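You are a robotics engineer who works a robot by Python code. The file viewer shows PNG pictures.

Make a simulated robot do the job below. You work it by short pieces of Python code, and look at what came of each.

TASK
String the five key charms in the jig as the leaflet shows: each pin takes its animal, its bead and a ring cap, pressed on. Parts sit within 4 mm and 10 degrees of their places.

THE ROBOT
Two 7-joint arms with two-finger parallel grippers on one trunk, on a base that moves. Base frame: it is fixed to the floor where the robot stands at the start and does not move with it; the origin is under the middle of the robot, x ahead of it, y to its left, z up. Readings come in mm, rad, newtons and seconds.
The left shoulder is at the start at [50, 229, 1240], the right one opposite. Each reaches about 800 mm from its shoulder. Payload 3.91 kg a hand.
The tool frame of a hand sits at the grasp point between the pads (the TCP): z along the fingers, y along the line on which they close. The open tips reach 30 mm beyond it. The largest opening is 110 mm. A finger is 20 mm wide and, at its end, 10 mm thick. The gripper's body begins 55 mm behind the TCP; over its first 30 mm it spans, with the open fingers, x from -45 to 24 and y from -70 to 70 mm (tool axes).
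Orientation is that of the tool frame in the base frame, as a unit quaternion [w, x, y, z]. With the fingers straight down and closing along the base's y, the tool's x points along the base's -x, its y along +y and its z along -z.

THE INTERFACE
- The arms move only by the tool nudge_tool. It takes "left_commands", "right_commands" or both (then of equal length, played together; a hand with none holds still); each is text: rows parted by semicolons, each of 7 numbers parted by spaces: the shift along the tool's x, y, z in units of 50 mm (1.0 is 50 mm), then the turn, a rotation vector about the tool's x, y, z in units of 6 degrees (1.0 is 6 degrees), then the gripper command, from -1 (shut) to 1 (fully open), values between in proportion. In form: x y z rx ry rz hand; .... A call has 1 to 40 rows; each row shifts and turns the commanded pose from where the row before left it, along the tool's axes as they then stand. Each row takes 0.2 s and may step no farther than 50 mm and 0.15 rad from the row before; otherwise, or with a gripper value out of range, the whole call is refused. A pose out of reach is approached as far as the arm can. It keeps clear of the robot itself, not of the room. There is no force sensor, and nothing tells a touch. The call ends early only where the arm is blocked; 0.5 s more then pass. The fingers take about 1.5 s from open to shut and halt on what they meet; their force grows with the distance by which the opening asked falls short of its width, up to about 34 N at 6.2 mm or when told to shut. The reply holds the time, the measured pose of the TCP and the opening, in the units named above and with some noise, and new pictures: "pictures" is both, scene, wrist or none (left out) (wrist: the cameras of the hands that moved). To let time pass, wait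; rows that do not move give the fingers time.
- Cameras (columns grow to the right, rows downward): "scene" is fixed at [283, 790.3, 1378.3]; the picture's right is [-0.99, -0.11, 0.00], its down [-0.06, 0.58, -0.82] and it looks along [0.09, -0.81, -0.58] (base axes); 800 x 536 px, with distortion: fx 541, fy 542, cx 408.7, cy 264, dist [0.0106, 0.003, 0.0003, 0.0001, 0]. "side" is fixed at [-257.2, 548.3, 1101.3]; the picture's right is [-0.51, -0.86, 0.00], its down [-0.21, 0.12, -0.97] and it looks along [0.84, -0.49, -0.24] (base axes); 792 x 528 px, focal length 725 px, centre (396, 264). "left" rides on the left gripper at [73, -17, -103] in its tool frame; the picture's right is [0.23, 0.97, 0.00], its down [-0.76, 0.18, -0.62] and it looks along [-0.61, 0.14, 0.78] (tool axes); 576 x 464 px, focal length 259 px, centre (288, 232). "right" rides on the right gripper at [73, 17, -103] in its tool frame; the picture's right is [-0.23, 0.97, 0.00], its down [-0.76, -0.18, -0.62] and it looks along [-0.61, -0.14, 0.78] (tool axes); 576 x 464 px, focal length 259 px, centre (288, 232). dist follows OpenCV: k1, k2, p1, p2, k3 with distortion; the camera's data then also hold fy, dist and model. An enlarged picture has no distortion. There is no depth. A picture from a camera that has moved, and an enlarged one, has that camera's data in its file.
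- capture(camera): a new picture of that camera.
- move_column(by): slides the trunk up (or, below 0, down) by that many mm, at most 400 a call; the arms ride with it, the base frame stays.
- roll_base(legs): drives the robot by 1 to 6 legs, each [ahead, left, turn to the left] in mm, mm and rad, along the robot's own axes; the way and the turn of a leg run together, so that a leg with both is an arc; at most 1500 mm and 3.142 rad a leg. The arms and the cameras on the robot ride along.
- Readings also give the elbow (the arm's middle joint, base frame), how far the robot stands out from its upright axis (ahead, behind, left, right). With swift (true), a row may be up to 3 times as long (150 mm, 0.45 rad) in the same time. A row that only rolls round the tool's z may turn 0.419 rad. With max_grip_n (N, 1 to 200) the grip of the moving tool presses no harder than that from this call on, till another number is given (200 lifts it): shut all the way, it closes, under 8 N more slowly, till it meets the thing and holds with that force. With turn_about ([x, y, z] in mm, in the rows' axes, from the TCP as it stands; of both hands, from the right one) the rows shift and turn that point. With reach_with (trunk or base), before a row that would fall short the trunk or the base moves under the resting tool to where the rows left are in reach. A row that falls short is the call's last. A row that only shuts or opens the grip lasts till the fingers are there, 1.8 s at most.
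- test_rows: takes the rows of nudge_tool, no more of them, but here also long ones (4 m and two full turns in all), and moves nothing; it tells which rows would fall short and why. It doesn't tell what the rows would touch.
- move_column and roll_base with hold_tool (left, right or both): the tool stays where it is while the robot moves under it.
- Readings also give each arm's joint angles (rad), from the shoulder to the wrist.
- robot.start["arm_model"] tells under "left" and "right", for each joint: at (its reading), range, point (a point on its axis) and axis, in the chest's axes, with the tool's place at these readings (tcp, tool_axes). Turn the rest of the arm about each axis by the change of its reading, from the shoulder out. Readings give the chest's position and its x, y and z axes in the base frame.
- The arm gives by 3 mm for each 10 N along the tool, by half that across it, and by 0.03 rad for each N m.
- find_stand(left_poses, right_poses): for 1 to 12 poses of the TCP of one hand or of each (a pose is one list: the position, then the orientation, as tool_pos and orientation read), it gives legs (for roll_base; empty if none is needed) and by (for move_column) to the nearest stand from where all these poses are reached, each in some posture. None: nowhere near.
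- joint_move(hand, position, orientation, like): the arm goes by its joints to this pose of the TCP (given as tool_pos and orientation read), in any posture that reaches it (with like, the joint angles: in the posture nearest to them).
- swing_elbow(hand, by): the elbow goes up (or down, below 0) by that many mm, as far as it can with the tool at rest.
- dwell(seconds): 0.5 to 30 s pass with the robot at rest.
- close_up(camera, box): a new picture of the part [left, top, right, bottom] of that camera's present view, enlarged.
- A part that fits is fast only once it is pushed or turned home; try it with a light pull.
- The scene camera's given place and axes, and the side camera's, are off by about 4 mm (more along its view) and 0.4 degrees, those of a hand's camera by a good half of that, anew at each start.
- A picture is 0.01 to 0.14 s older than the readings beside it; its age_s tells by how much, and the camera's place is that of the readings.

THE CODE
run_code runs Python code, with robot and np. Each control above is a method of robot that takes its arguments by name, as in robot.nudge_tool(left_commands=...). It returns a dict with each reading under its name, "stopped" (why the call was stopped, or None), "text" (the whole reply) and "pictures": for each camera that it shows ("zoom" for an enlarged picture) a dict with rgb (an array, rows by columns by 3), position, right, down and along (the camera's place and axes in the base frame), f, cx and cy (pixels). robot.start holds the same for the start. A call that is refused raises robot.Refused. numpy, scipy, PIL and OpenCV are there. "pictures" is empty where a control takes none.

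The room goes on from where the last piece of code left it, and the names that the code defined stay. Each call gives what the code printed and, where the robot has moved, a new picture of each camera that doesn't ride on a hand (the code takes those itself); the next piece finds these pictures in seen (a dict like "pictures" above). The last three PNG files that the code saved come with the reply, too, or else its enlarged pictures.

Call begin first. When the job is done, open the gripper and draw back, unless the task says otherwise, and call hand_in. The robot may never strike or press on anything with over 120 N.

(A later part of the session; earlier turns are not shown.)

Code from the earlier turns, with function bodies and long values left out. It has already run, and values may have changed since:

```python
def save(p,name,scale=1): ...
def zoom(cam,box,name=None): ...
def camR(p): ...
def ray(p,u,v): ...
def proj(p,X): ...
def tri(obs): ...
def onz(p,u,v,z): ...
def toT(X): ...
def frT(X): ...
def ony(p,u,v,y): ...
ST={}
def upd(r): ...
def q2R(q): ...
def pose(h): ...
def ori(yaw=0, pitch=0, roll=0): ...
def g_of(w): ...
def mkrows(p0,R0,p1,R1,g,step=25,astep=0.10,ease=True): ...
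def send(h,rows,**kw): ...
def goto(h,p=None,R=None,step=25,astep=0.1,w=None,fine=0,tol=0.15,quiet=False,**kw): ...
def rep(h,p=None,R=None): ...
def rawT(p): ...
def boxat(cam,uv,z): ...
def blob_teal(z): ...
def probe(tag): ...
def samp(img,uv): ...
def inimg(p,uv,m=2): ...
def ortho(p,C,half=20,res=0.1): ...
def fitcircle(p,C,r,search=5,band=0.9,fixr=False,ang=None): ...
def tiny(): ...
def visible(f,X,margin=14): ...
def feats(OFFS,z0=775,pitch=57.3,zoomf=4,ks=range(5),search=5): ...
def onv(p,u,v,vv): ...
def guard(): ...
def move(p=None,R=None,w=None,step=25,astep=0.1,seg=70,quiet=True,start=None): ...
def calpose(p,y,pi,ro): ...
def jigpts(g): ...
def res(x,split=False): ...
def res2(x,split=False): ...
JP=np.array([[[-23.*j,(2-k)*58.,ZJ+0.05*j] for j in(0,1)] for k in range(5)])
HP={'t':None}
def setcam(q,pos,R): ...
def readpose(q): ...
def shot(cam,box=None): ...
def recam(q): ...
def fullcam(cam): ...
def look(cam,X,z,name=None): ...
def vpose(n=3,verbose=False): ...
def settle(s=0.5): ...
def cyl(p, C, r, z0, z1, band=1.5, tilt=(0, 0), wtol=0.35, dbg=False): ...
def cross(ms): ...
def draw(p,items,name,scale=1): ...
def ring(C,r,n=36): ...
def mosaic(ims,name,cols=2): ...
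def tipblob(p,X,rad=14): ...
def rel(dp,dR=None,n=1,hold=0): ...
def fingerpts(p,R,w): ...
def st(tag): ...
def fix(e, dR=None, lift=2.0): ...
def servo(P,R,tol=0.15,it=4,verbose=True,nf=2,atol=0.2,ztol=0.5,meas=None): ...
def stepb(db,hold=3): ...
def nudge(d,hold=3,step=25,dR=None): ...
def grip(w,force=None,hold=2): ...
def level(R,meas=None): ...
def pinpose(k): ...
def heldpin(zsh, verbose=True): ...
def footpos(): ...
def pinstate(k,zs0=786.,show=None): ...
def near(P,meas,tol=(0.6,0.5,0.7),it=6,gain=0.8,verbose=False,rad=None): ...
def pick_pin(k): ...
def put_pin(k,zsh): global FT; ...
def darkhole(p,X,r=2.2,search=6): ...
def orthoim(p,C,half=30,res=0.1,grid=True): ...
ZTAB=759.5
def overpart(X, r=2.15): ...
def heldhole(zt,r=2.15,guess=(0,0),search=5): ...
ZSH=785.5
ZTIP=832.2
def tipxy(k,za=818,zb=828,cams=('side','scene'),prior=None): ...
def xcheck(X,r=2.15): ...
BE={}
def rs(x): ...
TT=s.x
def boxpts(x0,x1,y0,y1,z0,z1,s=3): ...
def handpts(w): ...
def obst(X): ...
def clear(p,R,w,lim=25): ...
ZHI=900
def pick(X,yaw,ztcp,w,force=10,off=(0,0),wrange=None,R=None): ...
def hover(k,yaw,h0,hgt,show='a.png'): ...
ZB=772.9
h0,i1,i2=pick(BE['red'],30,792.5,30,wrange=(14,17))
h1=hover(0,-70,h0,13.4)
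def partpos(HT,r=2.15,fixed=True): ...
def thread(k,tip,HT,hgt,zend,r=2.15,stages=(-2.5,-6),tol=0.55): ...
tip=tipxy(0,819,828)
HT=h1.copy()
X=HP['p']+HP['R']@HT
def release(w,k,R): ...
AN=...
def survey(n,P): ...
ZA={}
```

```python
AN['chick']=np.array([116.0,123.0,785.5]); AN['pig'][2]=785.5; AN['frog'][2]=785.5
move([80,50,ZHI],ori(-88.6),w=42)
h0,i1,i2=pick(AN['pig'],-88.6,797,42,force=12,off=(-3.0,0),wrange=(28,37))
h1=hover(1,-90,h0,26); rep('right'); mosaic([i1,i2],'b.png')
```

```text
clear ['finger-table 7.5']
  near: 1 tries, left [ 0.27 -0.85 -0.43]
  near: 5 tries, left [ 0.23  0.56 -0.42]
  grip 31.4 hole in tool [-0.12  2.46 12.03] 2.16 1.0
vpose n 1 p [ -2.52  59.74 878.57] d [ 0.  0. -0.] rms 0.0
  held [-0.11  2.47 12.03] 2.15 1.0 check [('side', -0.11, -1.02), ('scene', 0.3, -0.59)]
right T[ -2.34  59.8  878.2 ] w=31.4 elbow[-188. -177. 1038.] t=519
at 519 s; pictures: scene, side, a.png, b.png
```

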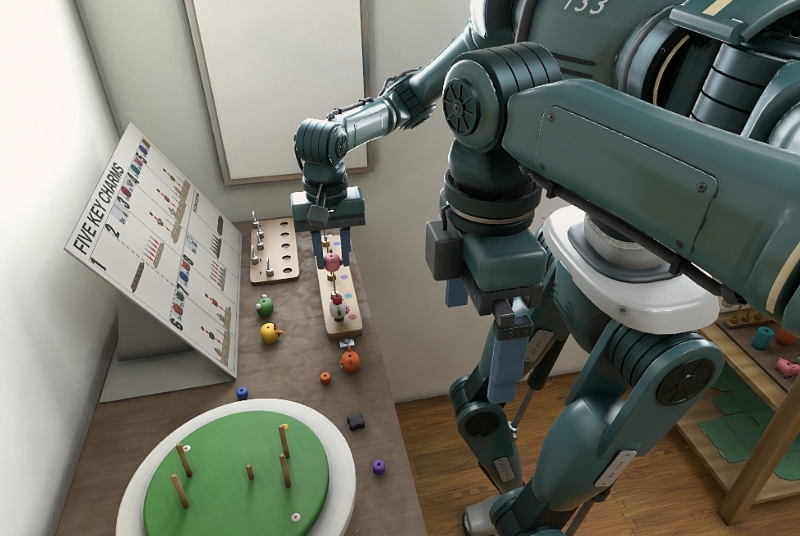

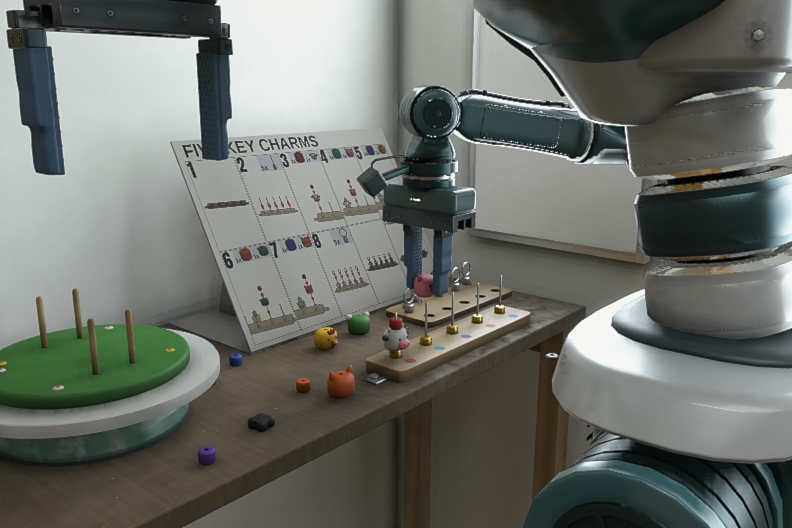

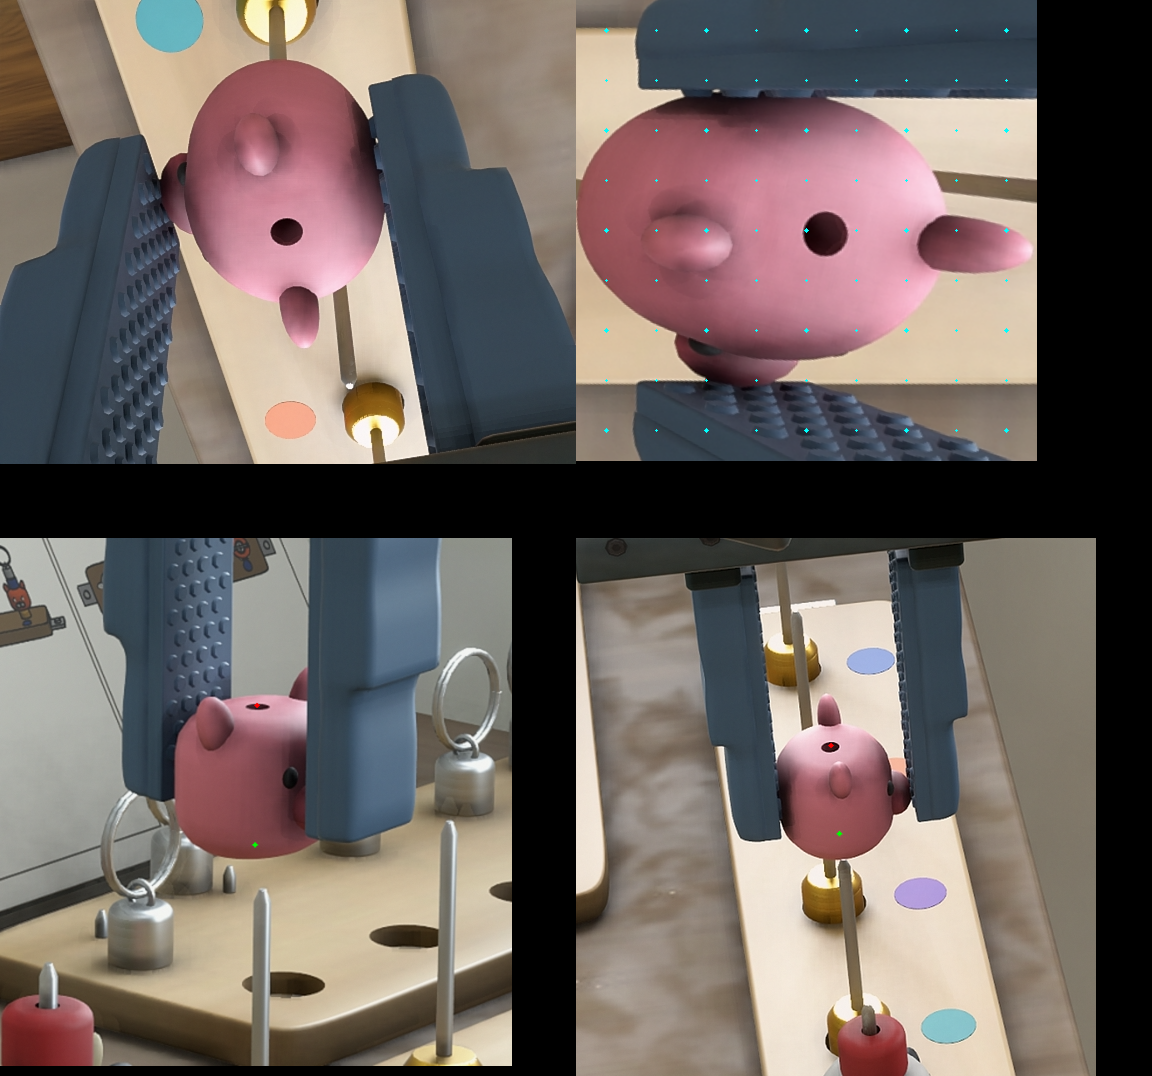

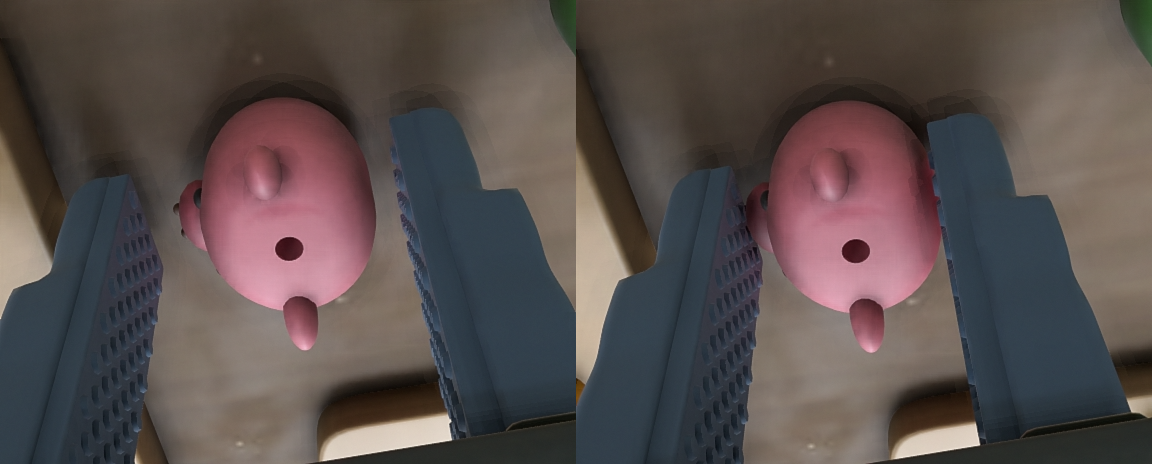

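```python
def seat_animal(k,h1,yaw,wopen):
    global HT
    tip=tipxy(k); HT=h1.copy()
    ok=thread(k,tip,HT,26,ZSH+0.6,stages=(-2.5,-6,-14))
    X=HP['p']+HP['R']@HT; ims=[look('right',X,3.5),look('side',X-[0,0,12],7)['rgb'][:,110:-110]]
    if ok:
        release(wopen,k,ori(yaw)); X=np.r_[JP[k,0,:2],ZSH+26]; move([20,X[1]-10,ZHI],ori(0),w=52); settle(); vpose(3)
        ims+=[orthoim(look('right',X,4),X-[0,0,6],26),look('side',X-[0,0,5],7)['rgb'][:,110:-110]]
    mosaic(ims,'a.png'); return ok
seat_animal(1,h1,-90,44)
```

```text
tip 1 [-0.52  0.13] [56, 28]
  near: 0 tries, left [-0.46  0.19 -0.36]
  by fixed
  dz -2.5 bottom [-1.08 -0.26 -2.27] fixed slip [0. 0.] 1.0
  dz -6 bottom [-1.17 -0.36 -5.63] fixed slip [0. 0.] 1.0
  dz -14 bottom [ -1.25  -0.52 -13.92] fixed slip [0. 0.] 1.0
  end bottom [ -0.8   -1.48 786.57]
at 537 s; pictures: scene, side, a.png
```

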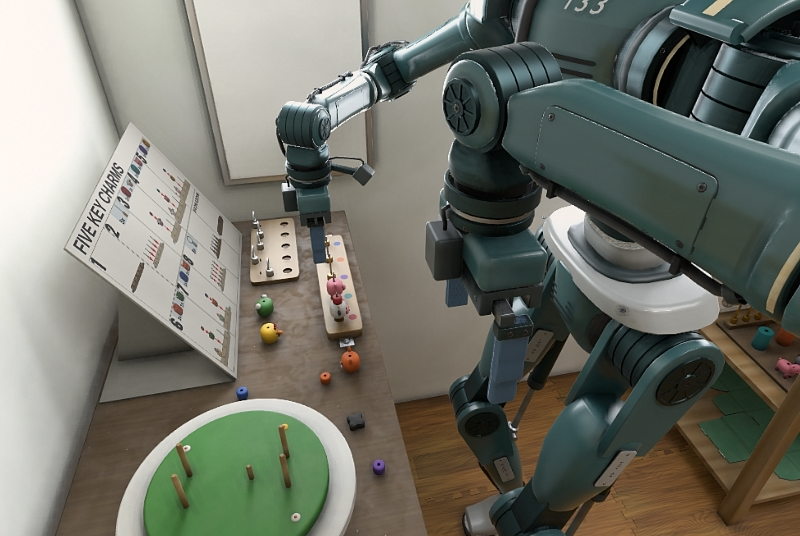

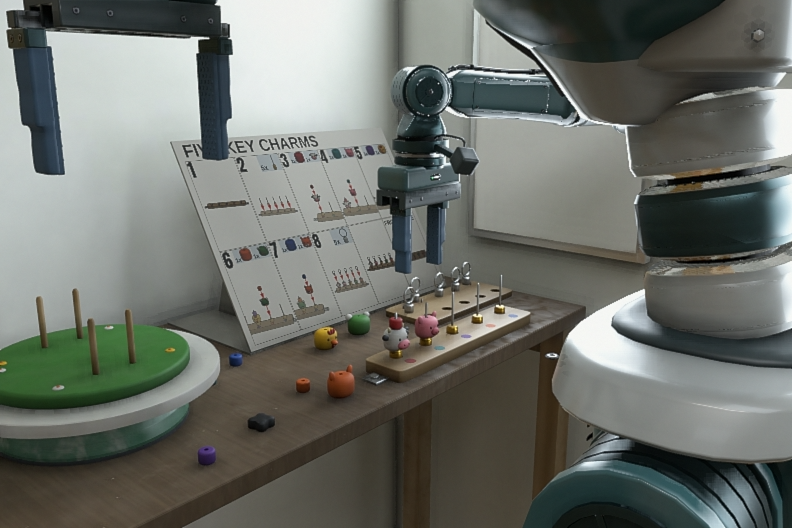

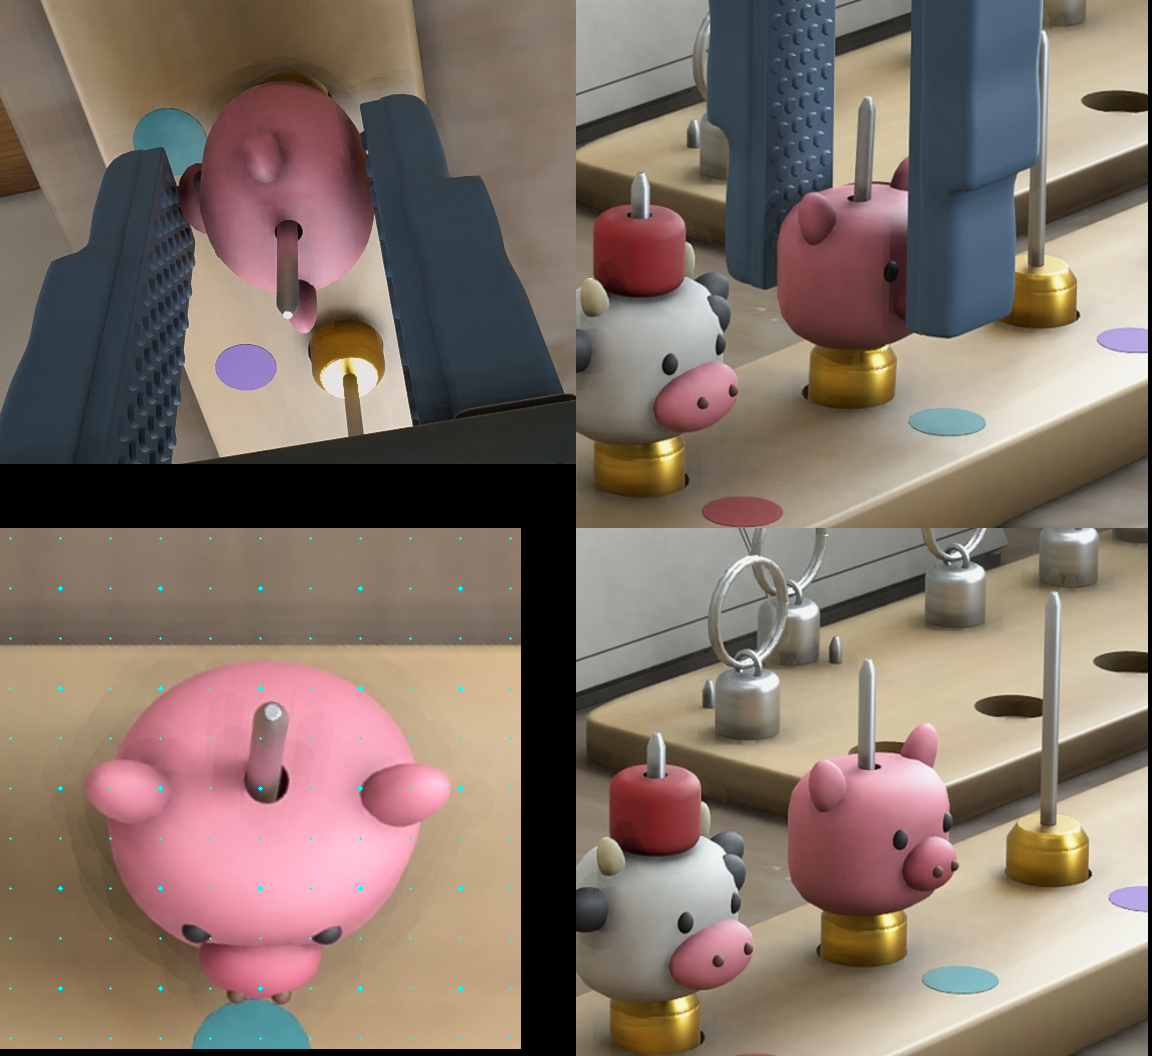

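```python
move([60,200,930],ori(83),w=28); move([150,355,930],ori(83)); settle(); rep('right')
z=look('right',[131,300,790],3); print(z['position'])
c=fitcircle(z,BE['teal'],2.15,search=4,band=0.7); print(c['C'],c['q'],c['r'])
im=draw(z,[(ring(TT[:3],TT[3],300),(255,0,0))],None)
for th in(25,-25):
    R=ori(83.3,th); print(th,'tool z',R[:,2])
mosaic([im,orthoim(z,[131,300,812],30)],'a.png')
```

```text
right T[149.9  352.58 930.3 ] w=28.3 elbow[ -46.  127. 1148.] t=544
[ 124.94  281.15 1035.05]
[130.7  295.03 772.9 ] 1.0 2.093252343869836
25 tool z [-0.05 -0.42 -0.91]
-25 tool z [ 0.05  0.42 -0.91]
at 544 s; pictures: scene, side, a.png
```

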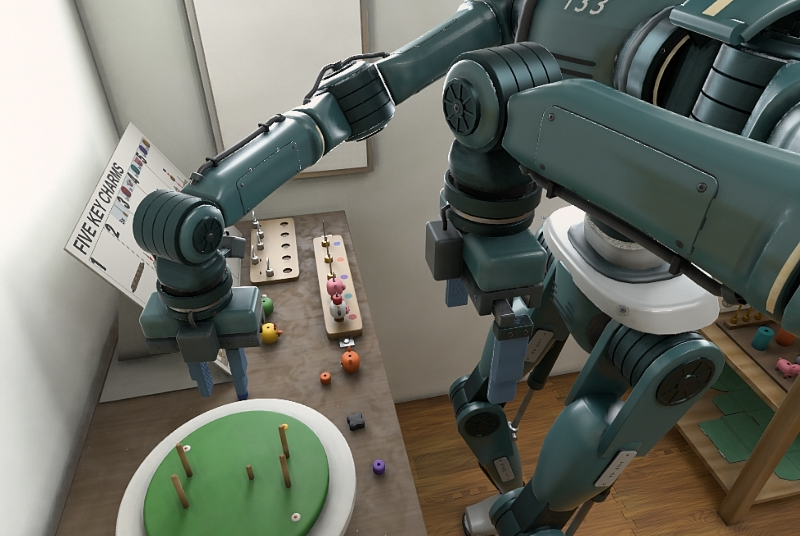

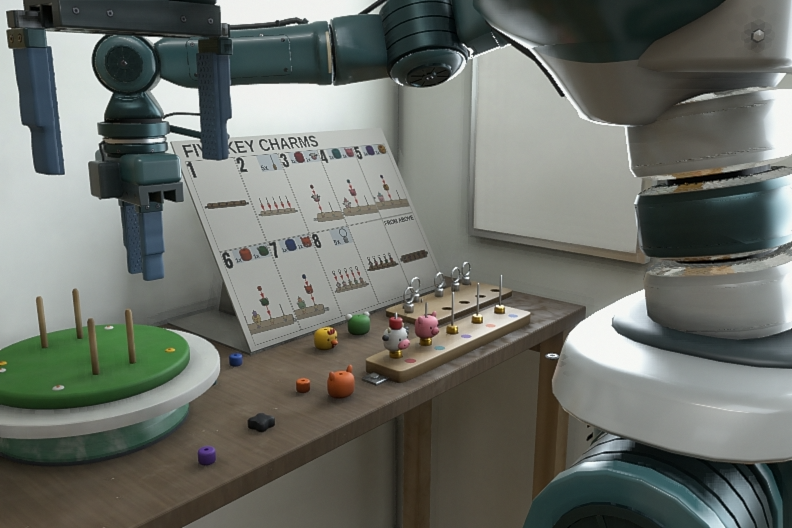

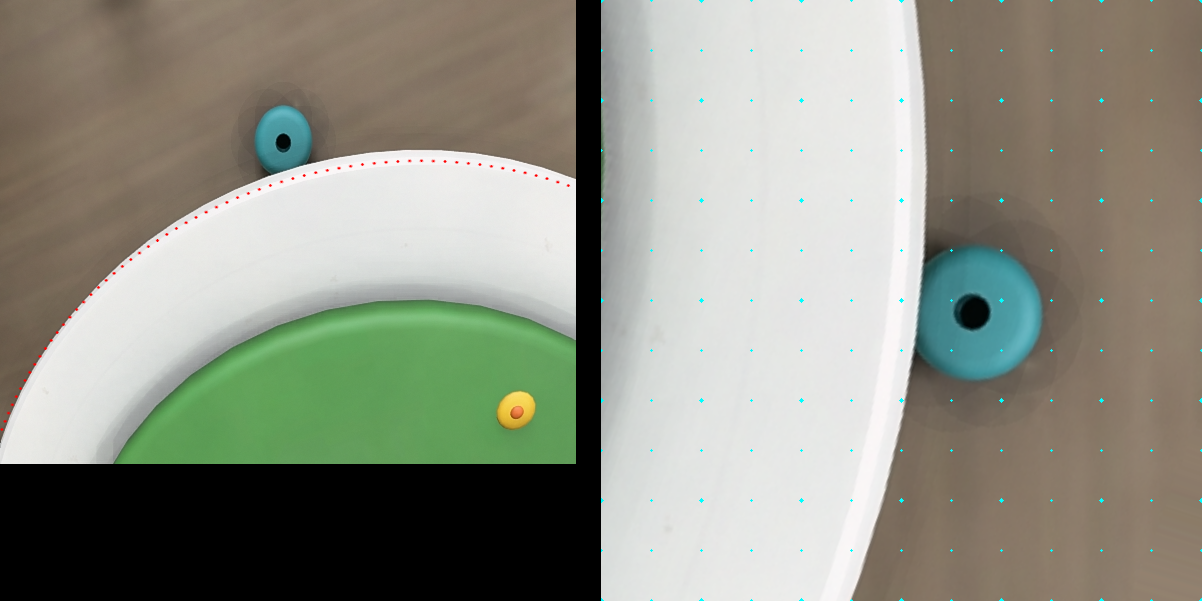

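```python
BT=np.array([130.7,296.5,ZB]); rad=np.array([np.cos(np.radians(83.3)),np.sin(np.radians(83.3)),0])
for th in(25,28,32):
    Rt_=ori(83.3,-th); tipc=np.r_[(BT+1.5*rad)[:2],ZTAB+2+10*np.sin(np.radians(th))]; Gt=tipc-30*Rt_[:,2]
    print(th,Gt,clear(Gt,Rt_,27),clear(Gt-40*Rt_[:,2],Rt_,27))
th=28; Rt_=ori(83.3,-th); tipc=np.r_[(BT+1.5*rad)[:2],ZTAB+2+10*np.sin(np.radians(th))]; Gt=tipc-30*Rt_[:,2]
A_=Gt-100*Rt_[:,2]; print(A_,clear(A_,Rt_,27))
move([A_[0],A_[1],930],ori(83.3)); move(A_+[0,0,20],Rt_); move(A_,Rt_); move(Gt-45*Rt_[:,2],Rt_,step=10); settle(); print(level(Rt_)); rep('right')
print(overpart(BT)-(Gt-45*Rt_[:,2]))
mosaic([look('right',BT,2.5),look('side',BT+[0,-20,40],4)],'a.png')
```

```text
25 [129.4  285.4  792.92] ['finger-plate 6.2', 'finger-table 2.0'] ['finger-plate 9.3']
28 [129.23 284.   792.68] ['finger-plate 7.6', 'finger-table 2.0'] ['finger-plate 11.4']
32 [129.02 282.2  792.24] ['finger-plate 9.4', 'finger-table 2.0', 'body-leaflet 24.8'] ['finger-plate 14.2']
[123.75 237.38 880.98] []
[-0.16 -0.18 -0.01]
right T[128.72 261.69 832.5 ] w=28.3 elbow[ -84.  -45. 1045.] t=550
[ 1.17 -0.31  0.2 ]
at 550 s; pictures: scene, side, a.png
```

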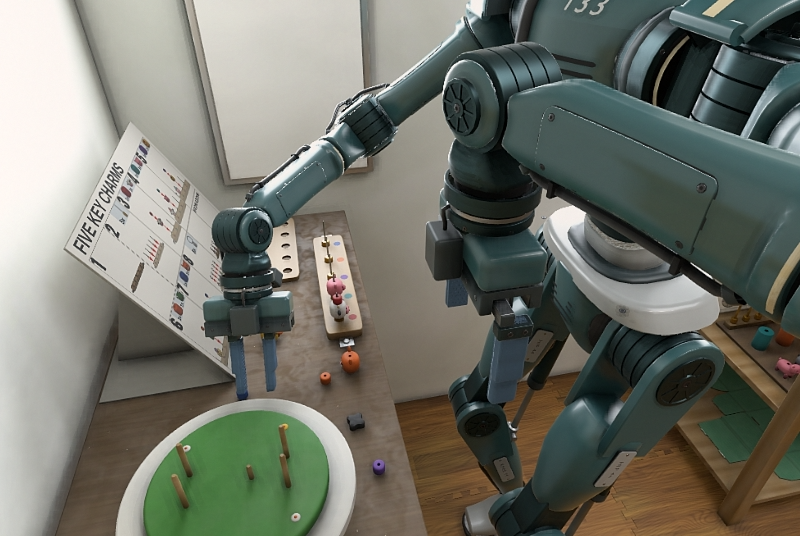

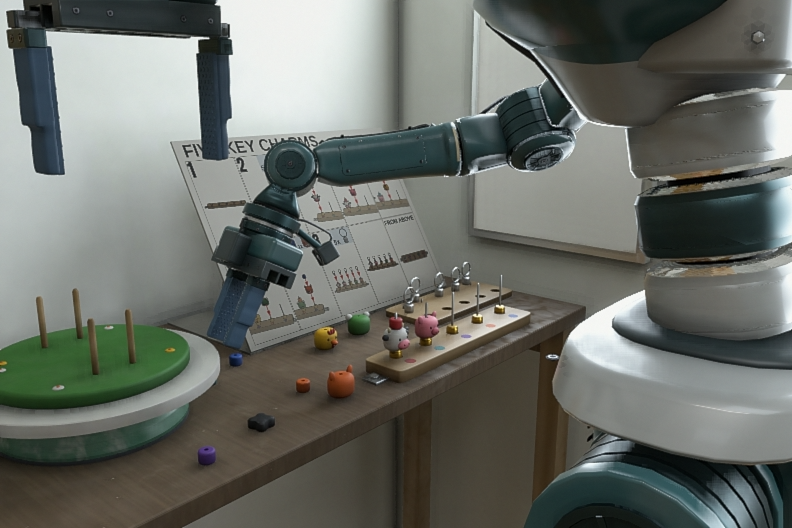

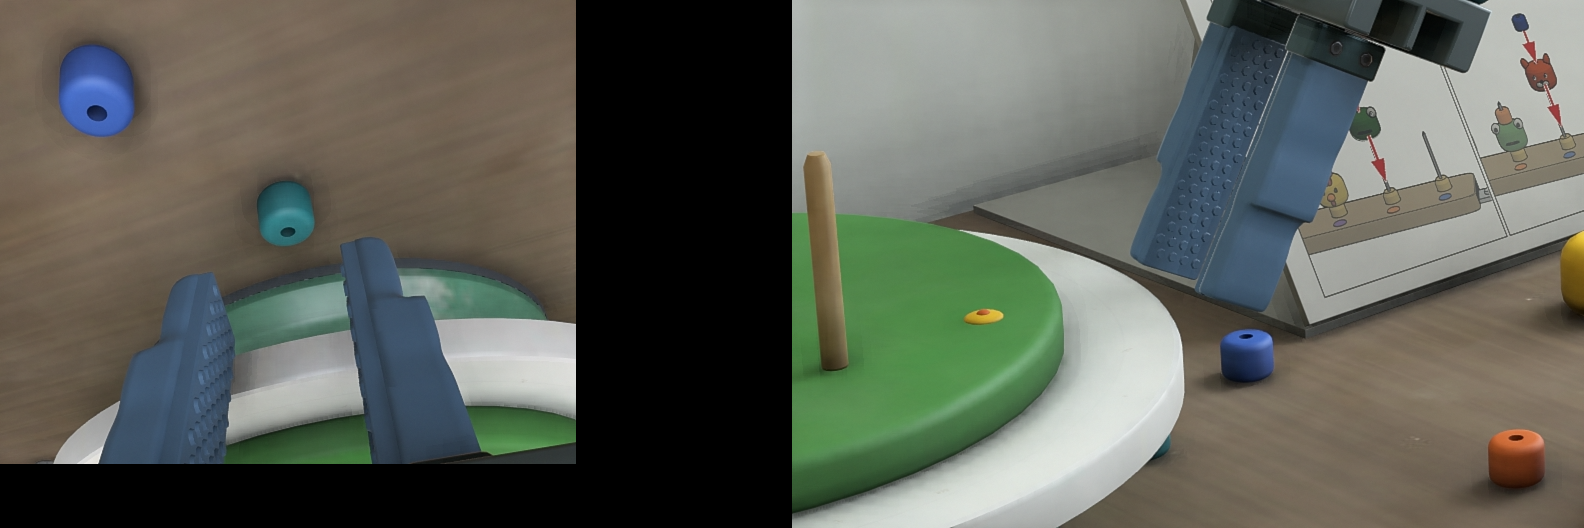

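```python
G=Gt+[0,0,0.5]
nudge(G-12*Rt_[:,2]-overpart(BT),step=6); near(G-12*Rt_[:,2],lambda:overpart(BT),tol=(0.9,1.0,1.0))
nudge(G-overpart(BT),step=4); near(G,lambda:overpart(BT),tol=(0.9,1.0,0.8))
i1=look('right',BT,3.5); print(grip(0,10,6)); settle(); i2=look('right',BT,3.5); zg=HP['p'][2]
assert 14<ST['right_gripper_width']<17
nudge(-25*Rt_[:,2]+[0,-3,0],step=4); rep('right')
p,_=pose('right'); move([85,250,p[2]],Rt_,step=12); settle()
i3=look('right',pose('right')[0]+25*Rt_[:,2],3.5); i4=look('side',pose('right')[0]+25*Rt_[:,2],7)
mosaic([i1,i2,i3,i4['rgb'][:,110:-110]],'a.png'); print(zg)
```

```text
near: 0 tries, left [0.39 0.51 0.14]
  near: 0 tries, left [-0.74 -0.3  -0.  ]
14.9
right T[127.58 269.56 815.1 ] w=14.9 elbow[ -83.  -33. 1041.] t=558
793.0797329216534
at 560 s; pictures: scene, side, a.png
```

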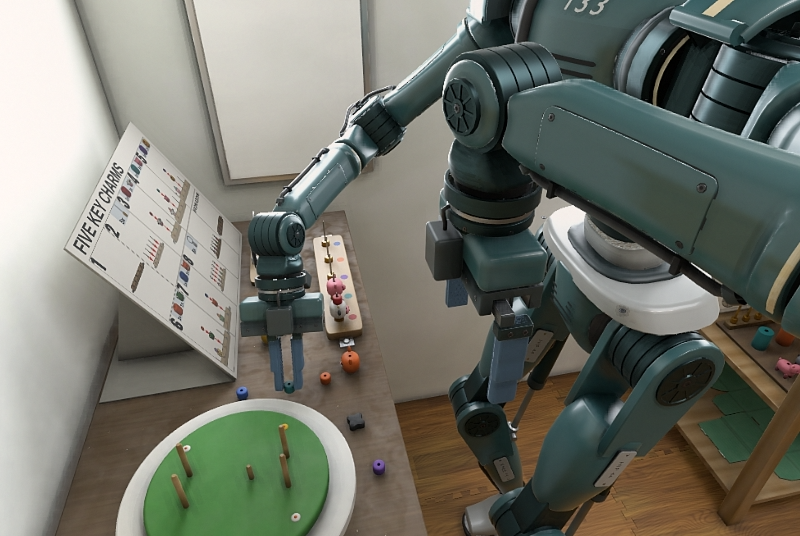

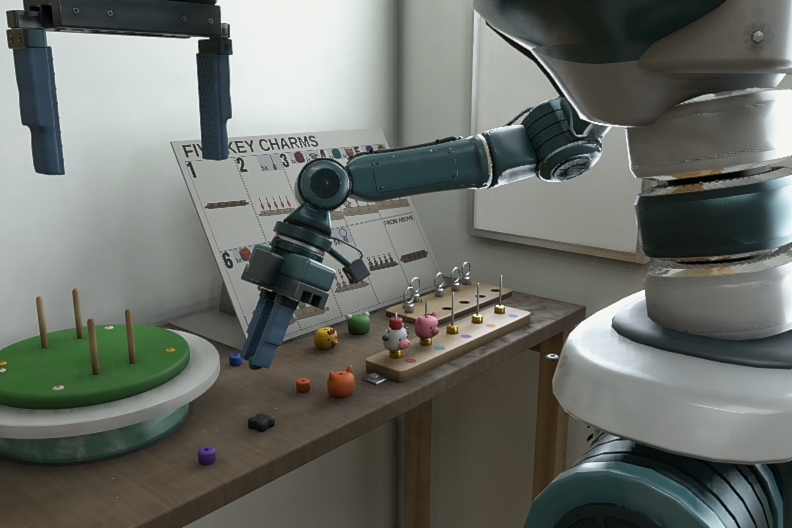

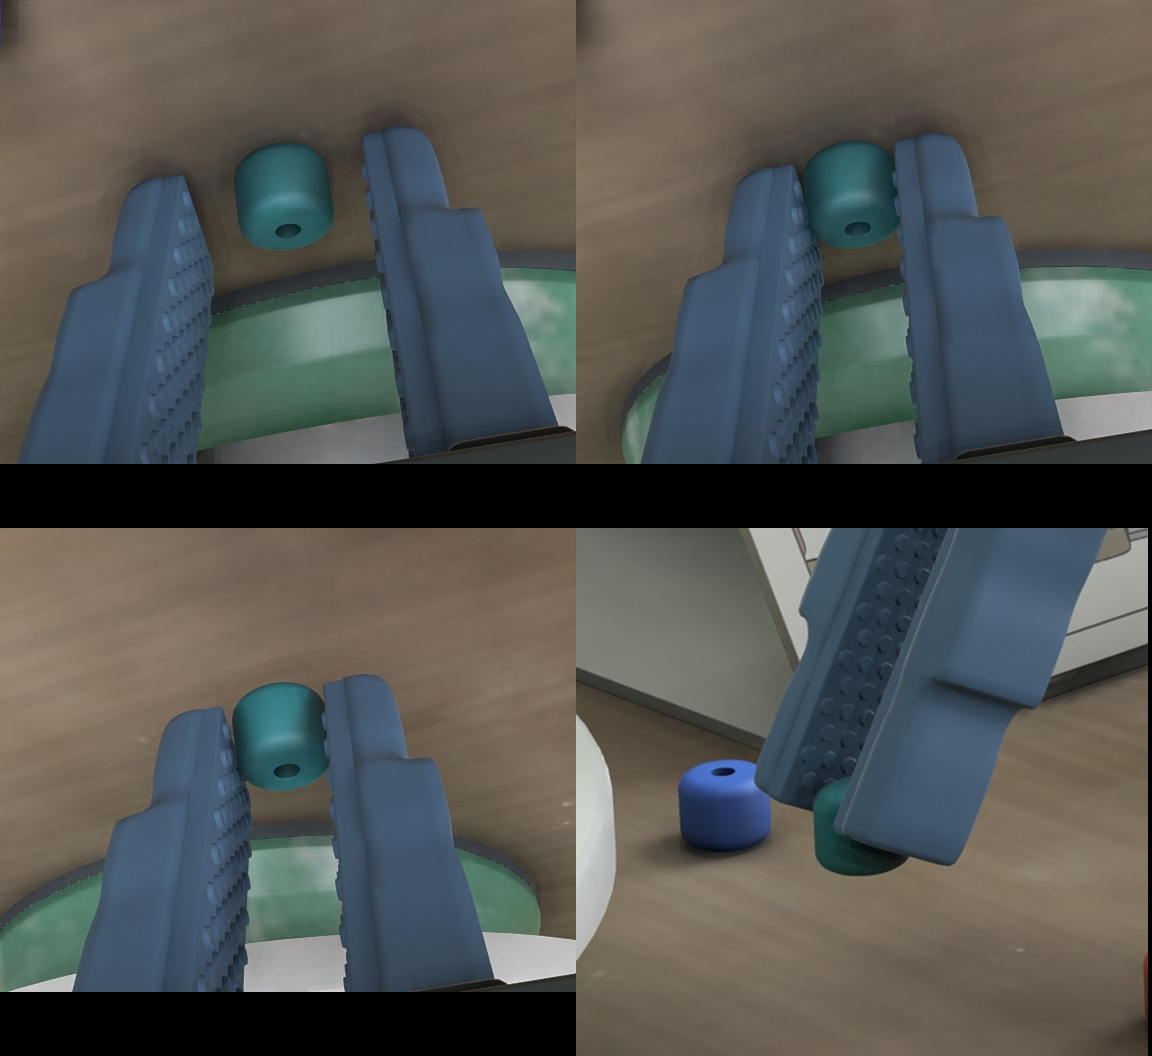

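```python
move([92,245,800],Rt_,step=6); settle()
def rz(): shot('right',[0,0,96,77]); return HP['p'].copy()
nudge([0,0,zg+0.2-rz()[2]],step=2); p=rz(); print(p)
X=p+(BT-G); X[2]=ZB
grip(28,hold=3); settle(); nudge(-30*Rt_[:,2],step=8)
z=look('right',X,4); c=fitcircle(z,X,2.15,search=4,band=0.7); print(c['C'],c['q'],c['r']); assert c['q']>0.8
BE['teal']=c['C']
p,_=pose('right'); move([p[0],p[1],ZHI],Rt_); move([X[0],X[1],ZHI],ori(20))
h0,i1,i2=pick(BE['teal'],20,792.5,30,wrange=(14,17))
move([40,180,ZHI],ori(0))
h1=hover(1,-70,h0,13.4); rep('right')
```

```text
[ 91.54 244.36 793.4 ]
[ 94.7  255.89 772.9 ] 1.0 2.1459121135309016
  clear ['finger-plate 18.7', 'finger-table 3.0', 'body-green 15.5']
  near: 1 tries, left [-0.56 -0.17  0.62]
  near: 0 tries, left [ 0.59 -0.39  0.27]
  grip 15.4 hole in tool [-0.62  0.13 19.28] 2.15 0.96
vpose: no features
vpose: no features
  held [-0.62  0.13 19.28] 2.13 1.0 check [('side', -0.39, 1.3), ('scene', 0.33, 0.58)]
right T[ -1.2   60.05 874.5 ] w=15.4 elbow[-194. -167. 1024.] t=589
at 589 s; pictures: scene, side, a.png
```

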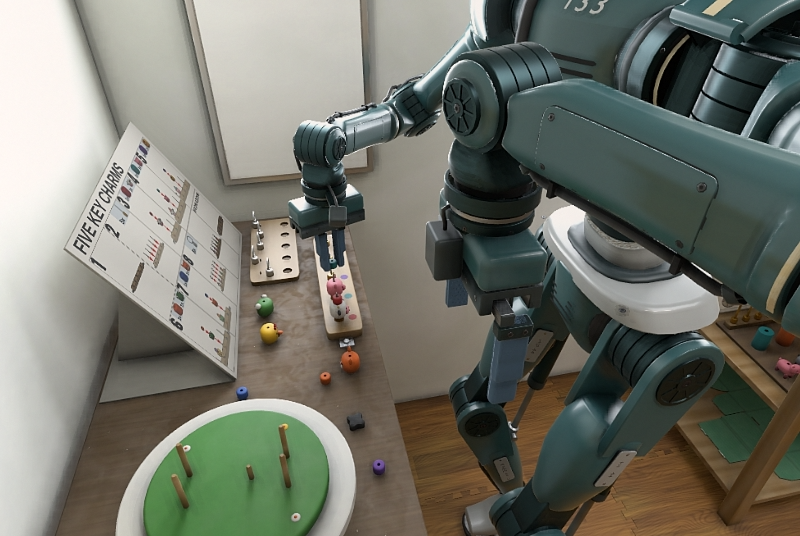

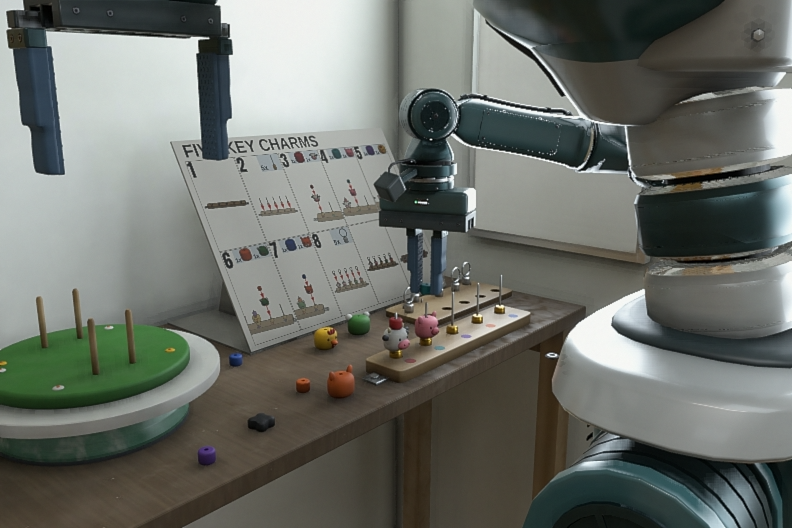

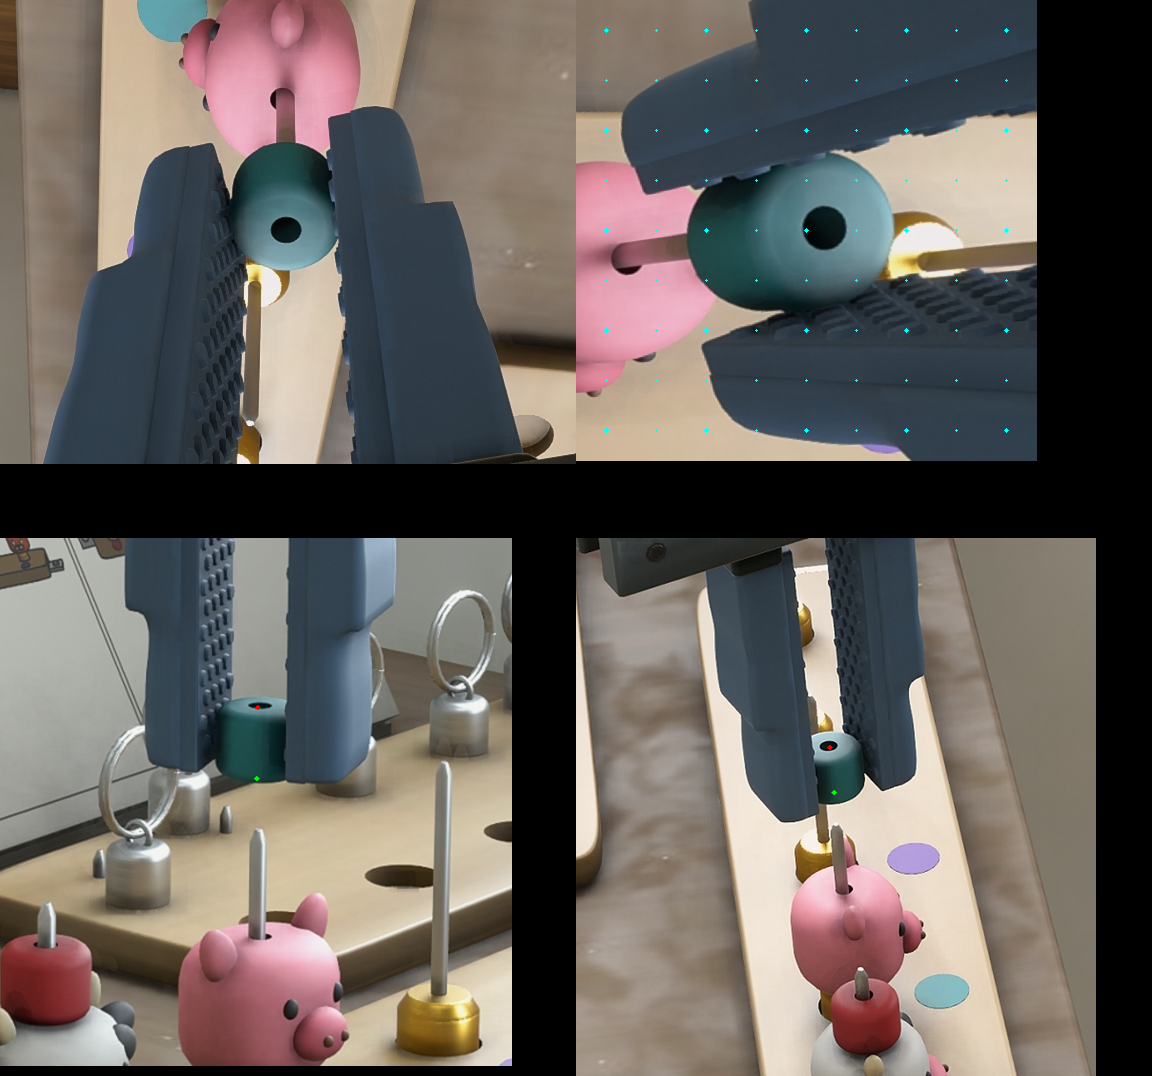

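```python
def thread(k,tip,HT,hgt,zend,r=2.15,stages=(-2.5,-6),tol=0.55):
    src=[None]
    def bot(fixed=True):
        X,src[0]=partpos(HT,r,fixed); return X-[0,0,hgt]
    T=np.r_[tip,ZTIP]
    nudge(T+[0,0,3.5]-bot(),step=6)
    e=near(T+[0,0,2.5],bot,tol=(0.65,0.65,1.2),it=12,rad=tol); print('  by',src[0]); assert np.linalg.norm(e[:2])<0.9
    b=T+[0,0,2.5]-e
    for dz in stages:
        nudge([*(0.6*(T-b)[:2]),T[2]+dz-b[2]],step=1.5); b=bot(); h,c,z=heldhole(HT[2],r,HT[:2],2.5)
        print('  dz',dz,'bottom',b-T,src[0],'slip',(h-HT)[:2],round(c['q'],2))
        if np.linalg.norm((h-HT)[:2])>0.6 and c['q']>0.6: print('  SLIP'); return False
    d=zend-b[2]; cor=0.6*(T-b)[:2]
    if d<-10: nudge([*cor,d+6],step=3); d=zend-bot(False)[2]; cor=[0,0]
    nudge([*cor,d],step=1.5); print('  end bottom',bot(False)-np.r_[tip,0]); return True
def seat_bead(k,h1,yaw=-70,above=5):
    global HT
    tip=tipxy(k,820,828); HT=h1.copy()
    ok=thread(k,tip,HT,13.4,ZSH+26+above)
    X=HP['p']+HP['R']@HT; ims=[look('right',X,3.5),look('side',X-[0,0,12],7)['rgb'][:,110:-110]]
    assert ok
    release(28,k,ori(yaw)); ims+=[look('side',np.r_[tip,815],8)['rgb'][:,110:-110]]
    mosaic(ims,'b.png',3)
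seat_bead(1,h1)
move([40,100,ZHI],ori(0))
h0,i1,i2=pick(AN['chick'],-1,797,44,force=12,wrange=(28,35))
h1=hover(2,0,h0,26); rep('right')
```

```text
tip 1 [-0.39  0.17] [62, 66]
  near: 0 tries, left [-0.12 -0.2  -0.33]
  by fixed
  dz -2.5 bottom [ 1.17 -0.2  -2.54] fixed slip [-0.  0.] 1.0
  dz -6 bottom [ 0.02  0.08 -5.75] fixed slip [-0.  0.] 1.0
  end bottom [ -0.23   0.25 816.3 ]
  clear ['finger-table 7.5']
  near: 1 tries, left [-0.75  0.12  1.06]
  near: 0 tries, left [-0.45 -0.18 -0.31]
  grip 31.0 hole in tool [ 0.33  0.13 11.73] 2.16 1.0
  elbow [-194. -227. 1092.] -> [-215. -208. 1053.]
vpose n 3 p [ -1.58   0.46 879.69] d [ 0.   -0.02  0.  ] rms 0.001
  held [ 0.29  0.12 11.73] 2.15 1.0 check [('side', -0.04, -0.7)]
right T[ -2.88   0.66 879.6 ] w=31.0 elbow[-224. -204. 1046.] t=623
at 623 s; pictures: scene, side, b.png, a.png
```

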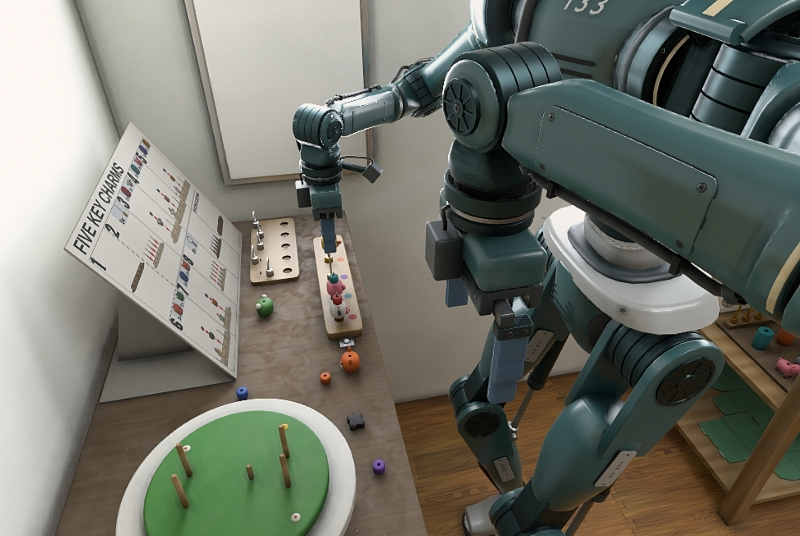

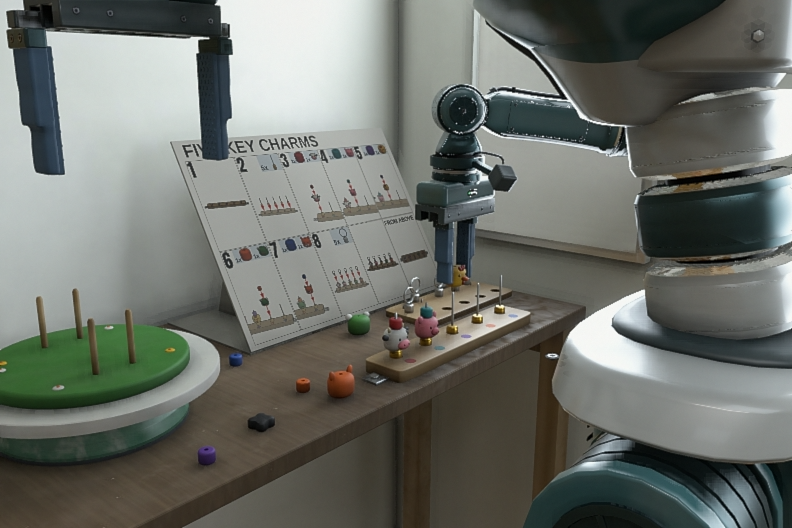

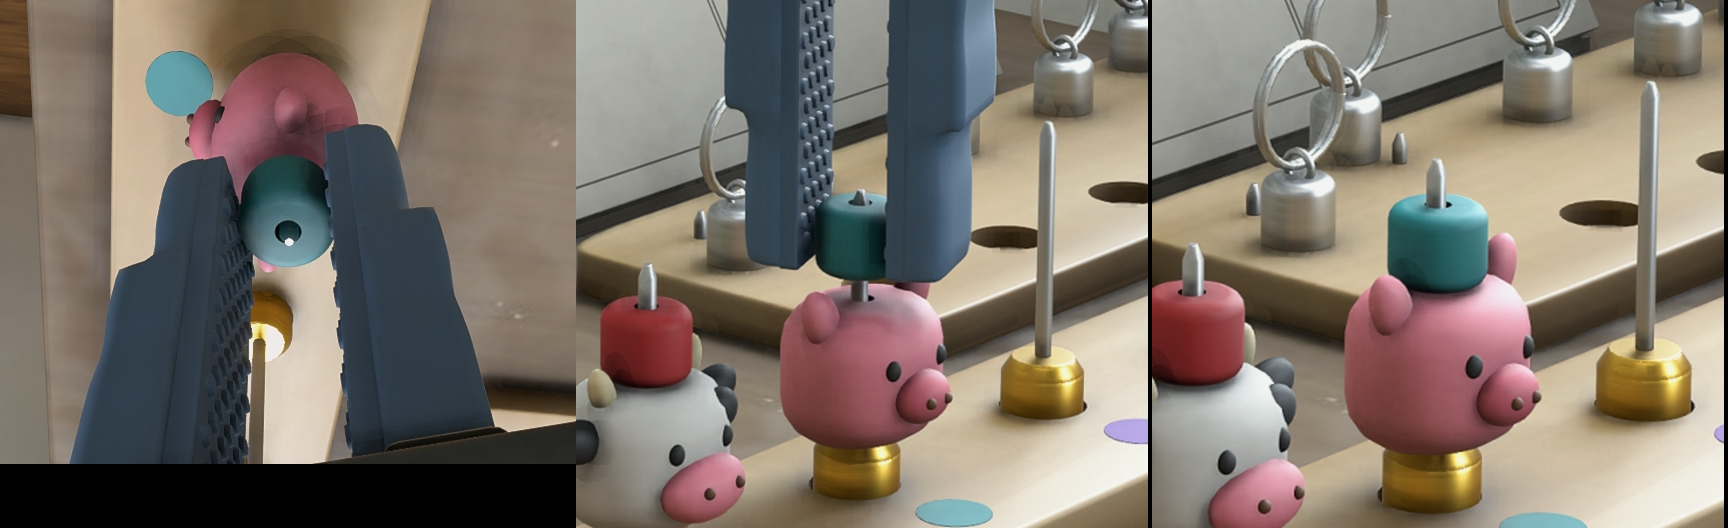

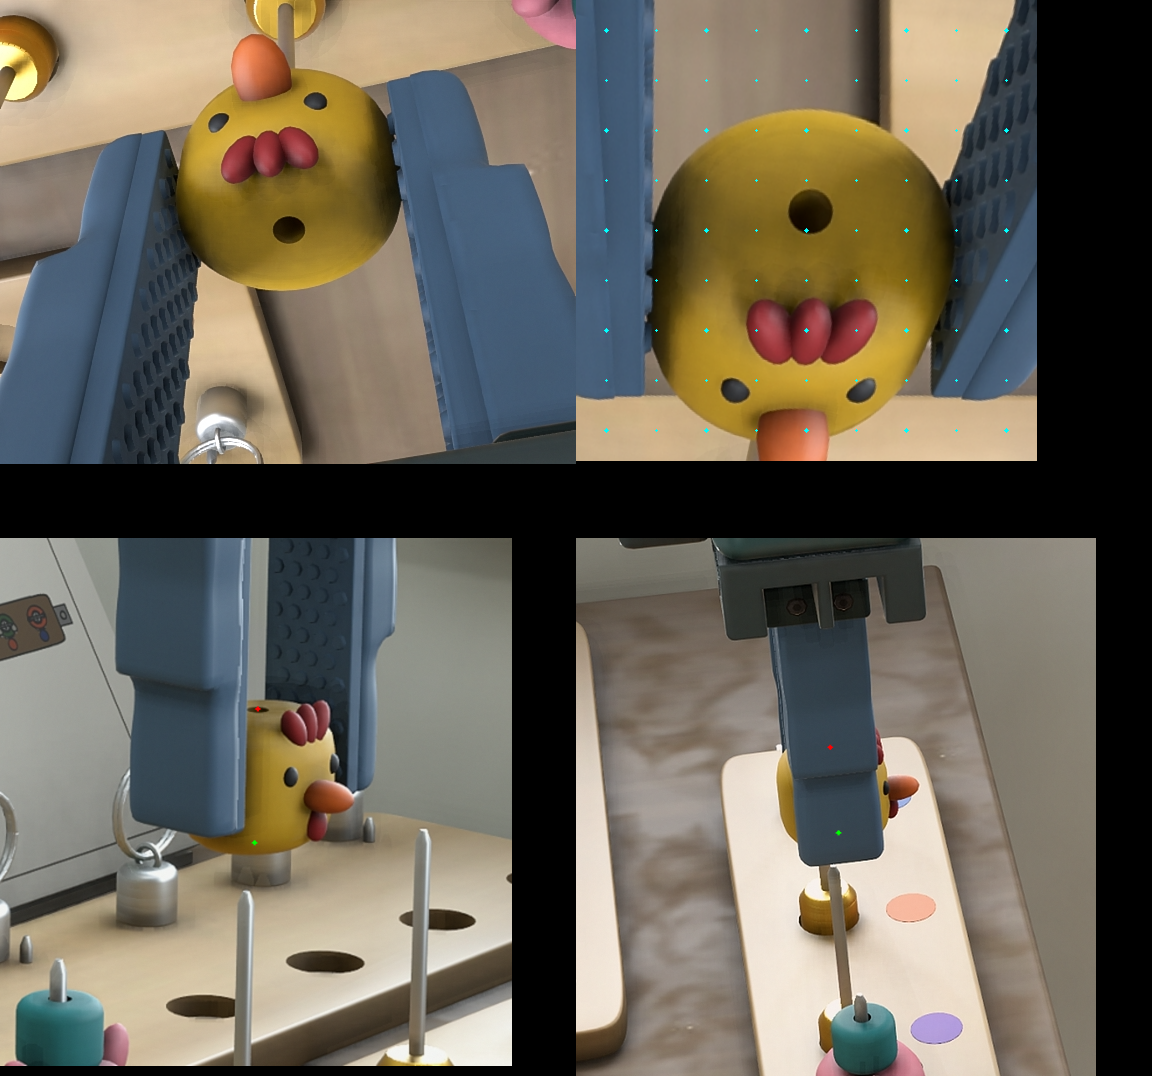

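```python
seat_animal(2,h1,0,39)
X=np.array([-23.,404,ZB]); move([20,200,ZHI],ori(0),w=30)
zs=look('side',X,6); zc=look('scene',X,6)
c=fitcircle(zc,X,2.15,search=8,band=1); c2=fitcircle(zs,c['C'],2.15,search=4,band=1); print(c['q'],c2['q'])
Y,e=tri([(zc,*c['uv']),(zs,*c2['uv'])]); print(Y,e); BE['purple']=np.r_[Y[:2],ZB]
for y in(-45,0,30,60,90): print(y,clear(np.r_[Y[:2],792.5],ori(y),30))
rep('left')
```

```text
tip 2 [0.36 0.15] [53, 69]
  near: 7 tries, left [0.44 0.52 0.17]
  by hand5
  dz -2.5 bottom [ 0.7   0.4  -3.93] hand5 slip [-0. -0.] 1.0
  dz -6 bottom [ 0.97  0.35 -5.41] hand5 slip [-0. -0.] 1.0
  dz -14 bottom [  0.58   0.48 -14.46] hand5 slip [-0.01 -0.  ] 1.0
  end bottom [ -0.22   0.46 786.55]
1.0 1.0
[-16.82 403.39 772.49] [0.02, 0.02]
-45 ['finger-plate 2.3', 'finger-table 3.0', 'body-green 15.5', 'body-pegs 18.0']
0 ['finger-plate 20.6', 'finger-table 3.0', 'body-green 18.6']
30 ['finger-plate 14.6', 'finger-table 3.0', 'body-green 15.6']
60 ['finger-plate 3.1', 'finger-table 3.0', 'body-green 15.5', 'body-pegs 18.9']
90 ['finger-plate 1.0', 'finger-table 3.0', 'body-green 15.5']
left T[ -97.65  492.51 1076.5 ] w=110.0 elbow[-219.  767. 1252.] t=648
at 648 s; pictures: scene, side, a.png
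```

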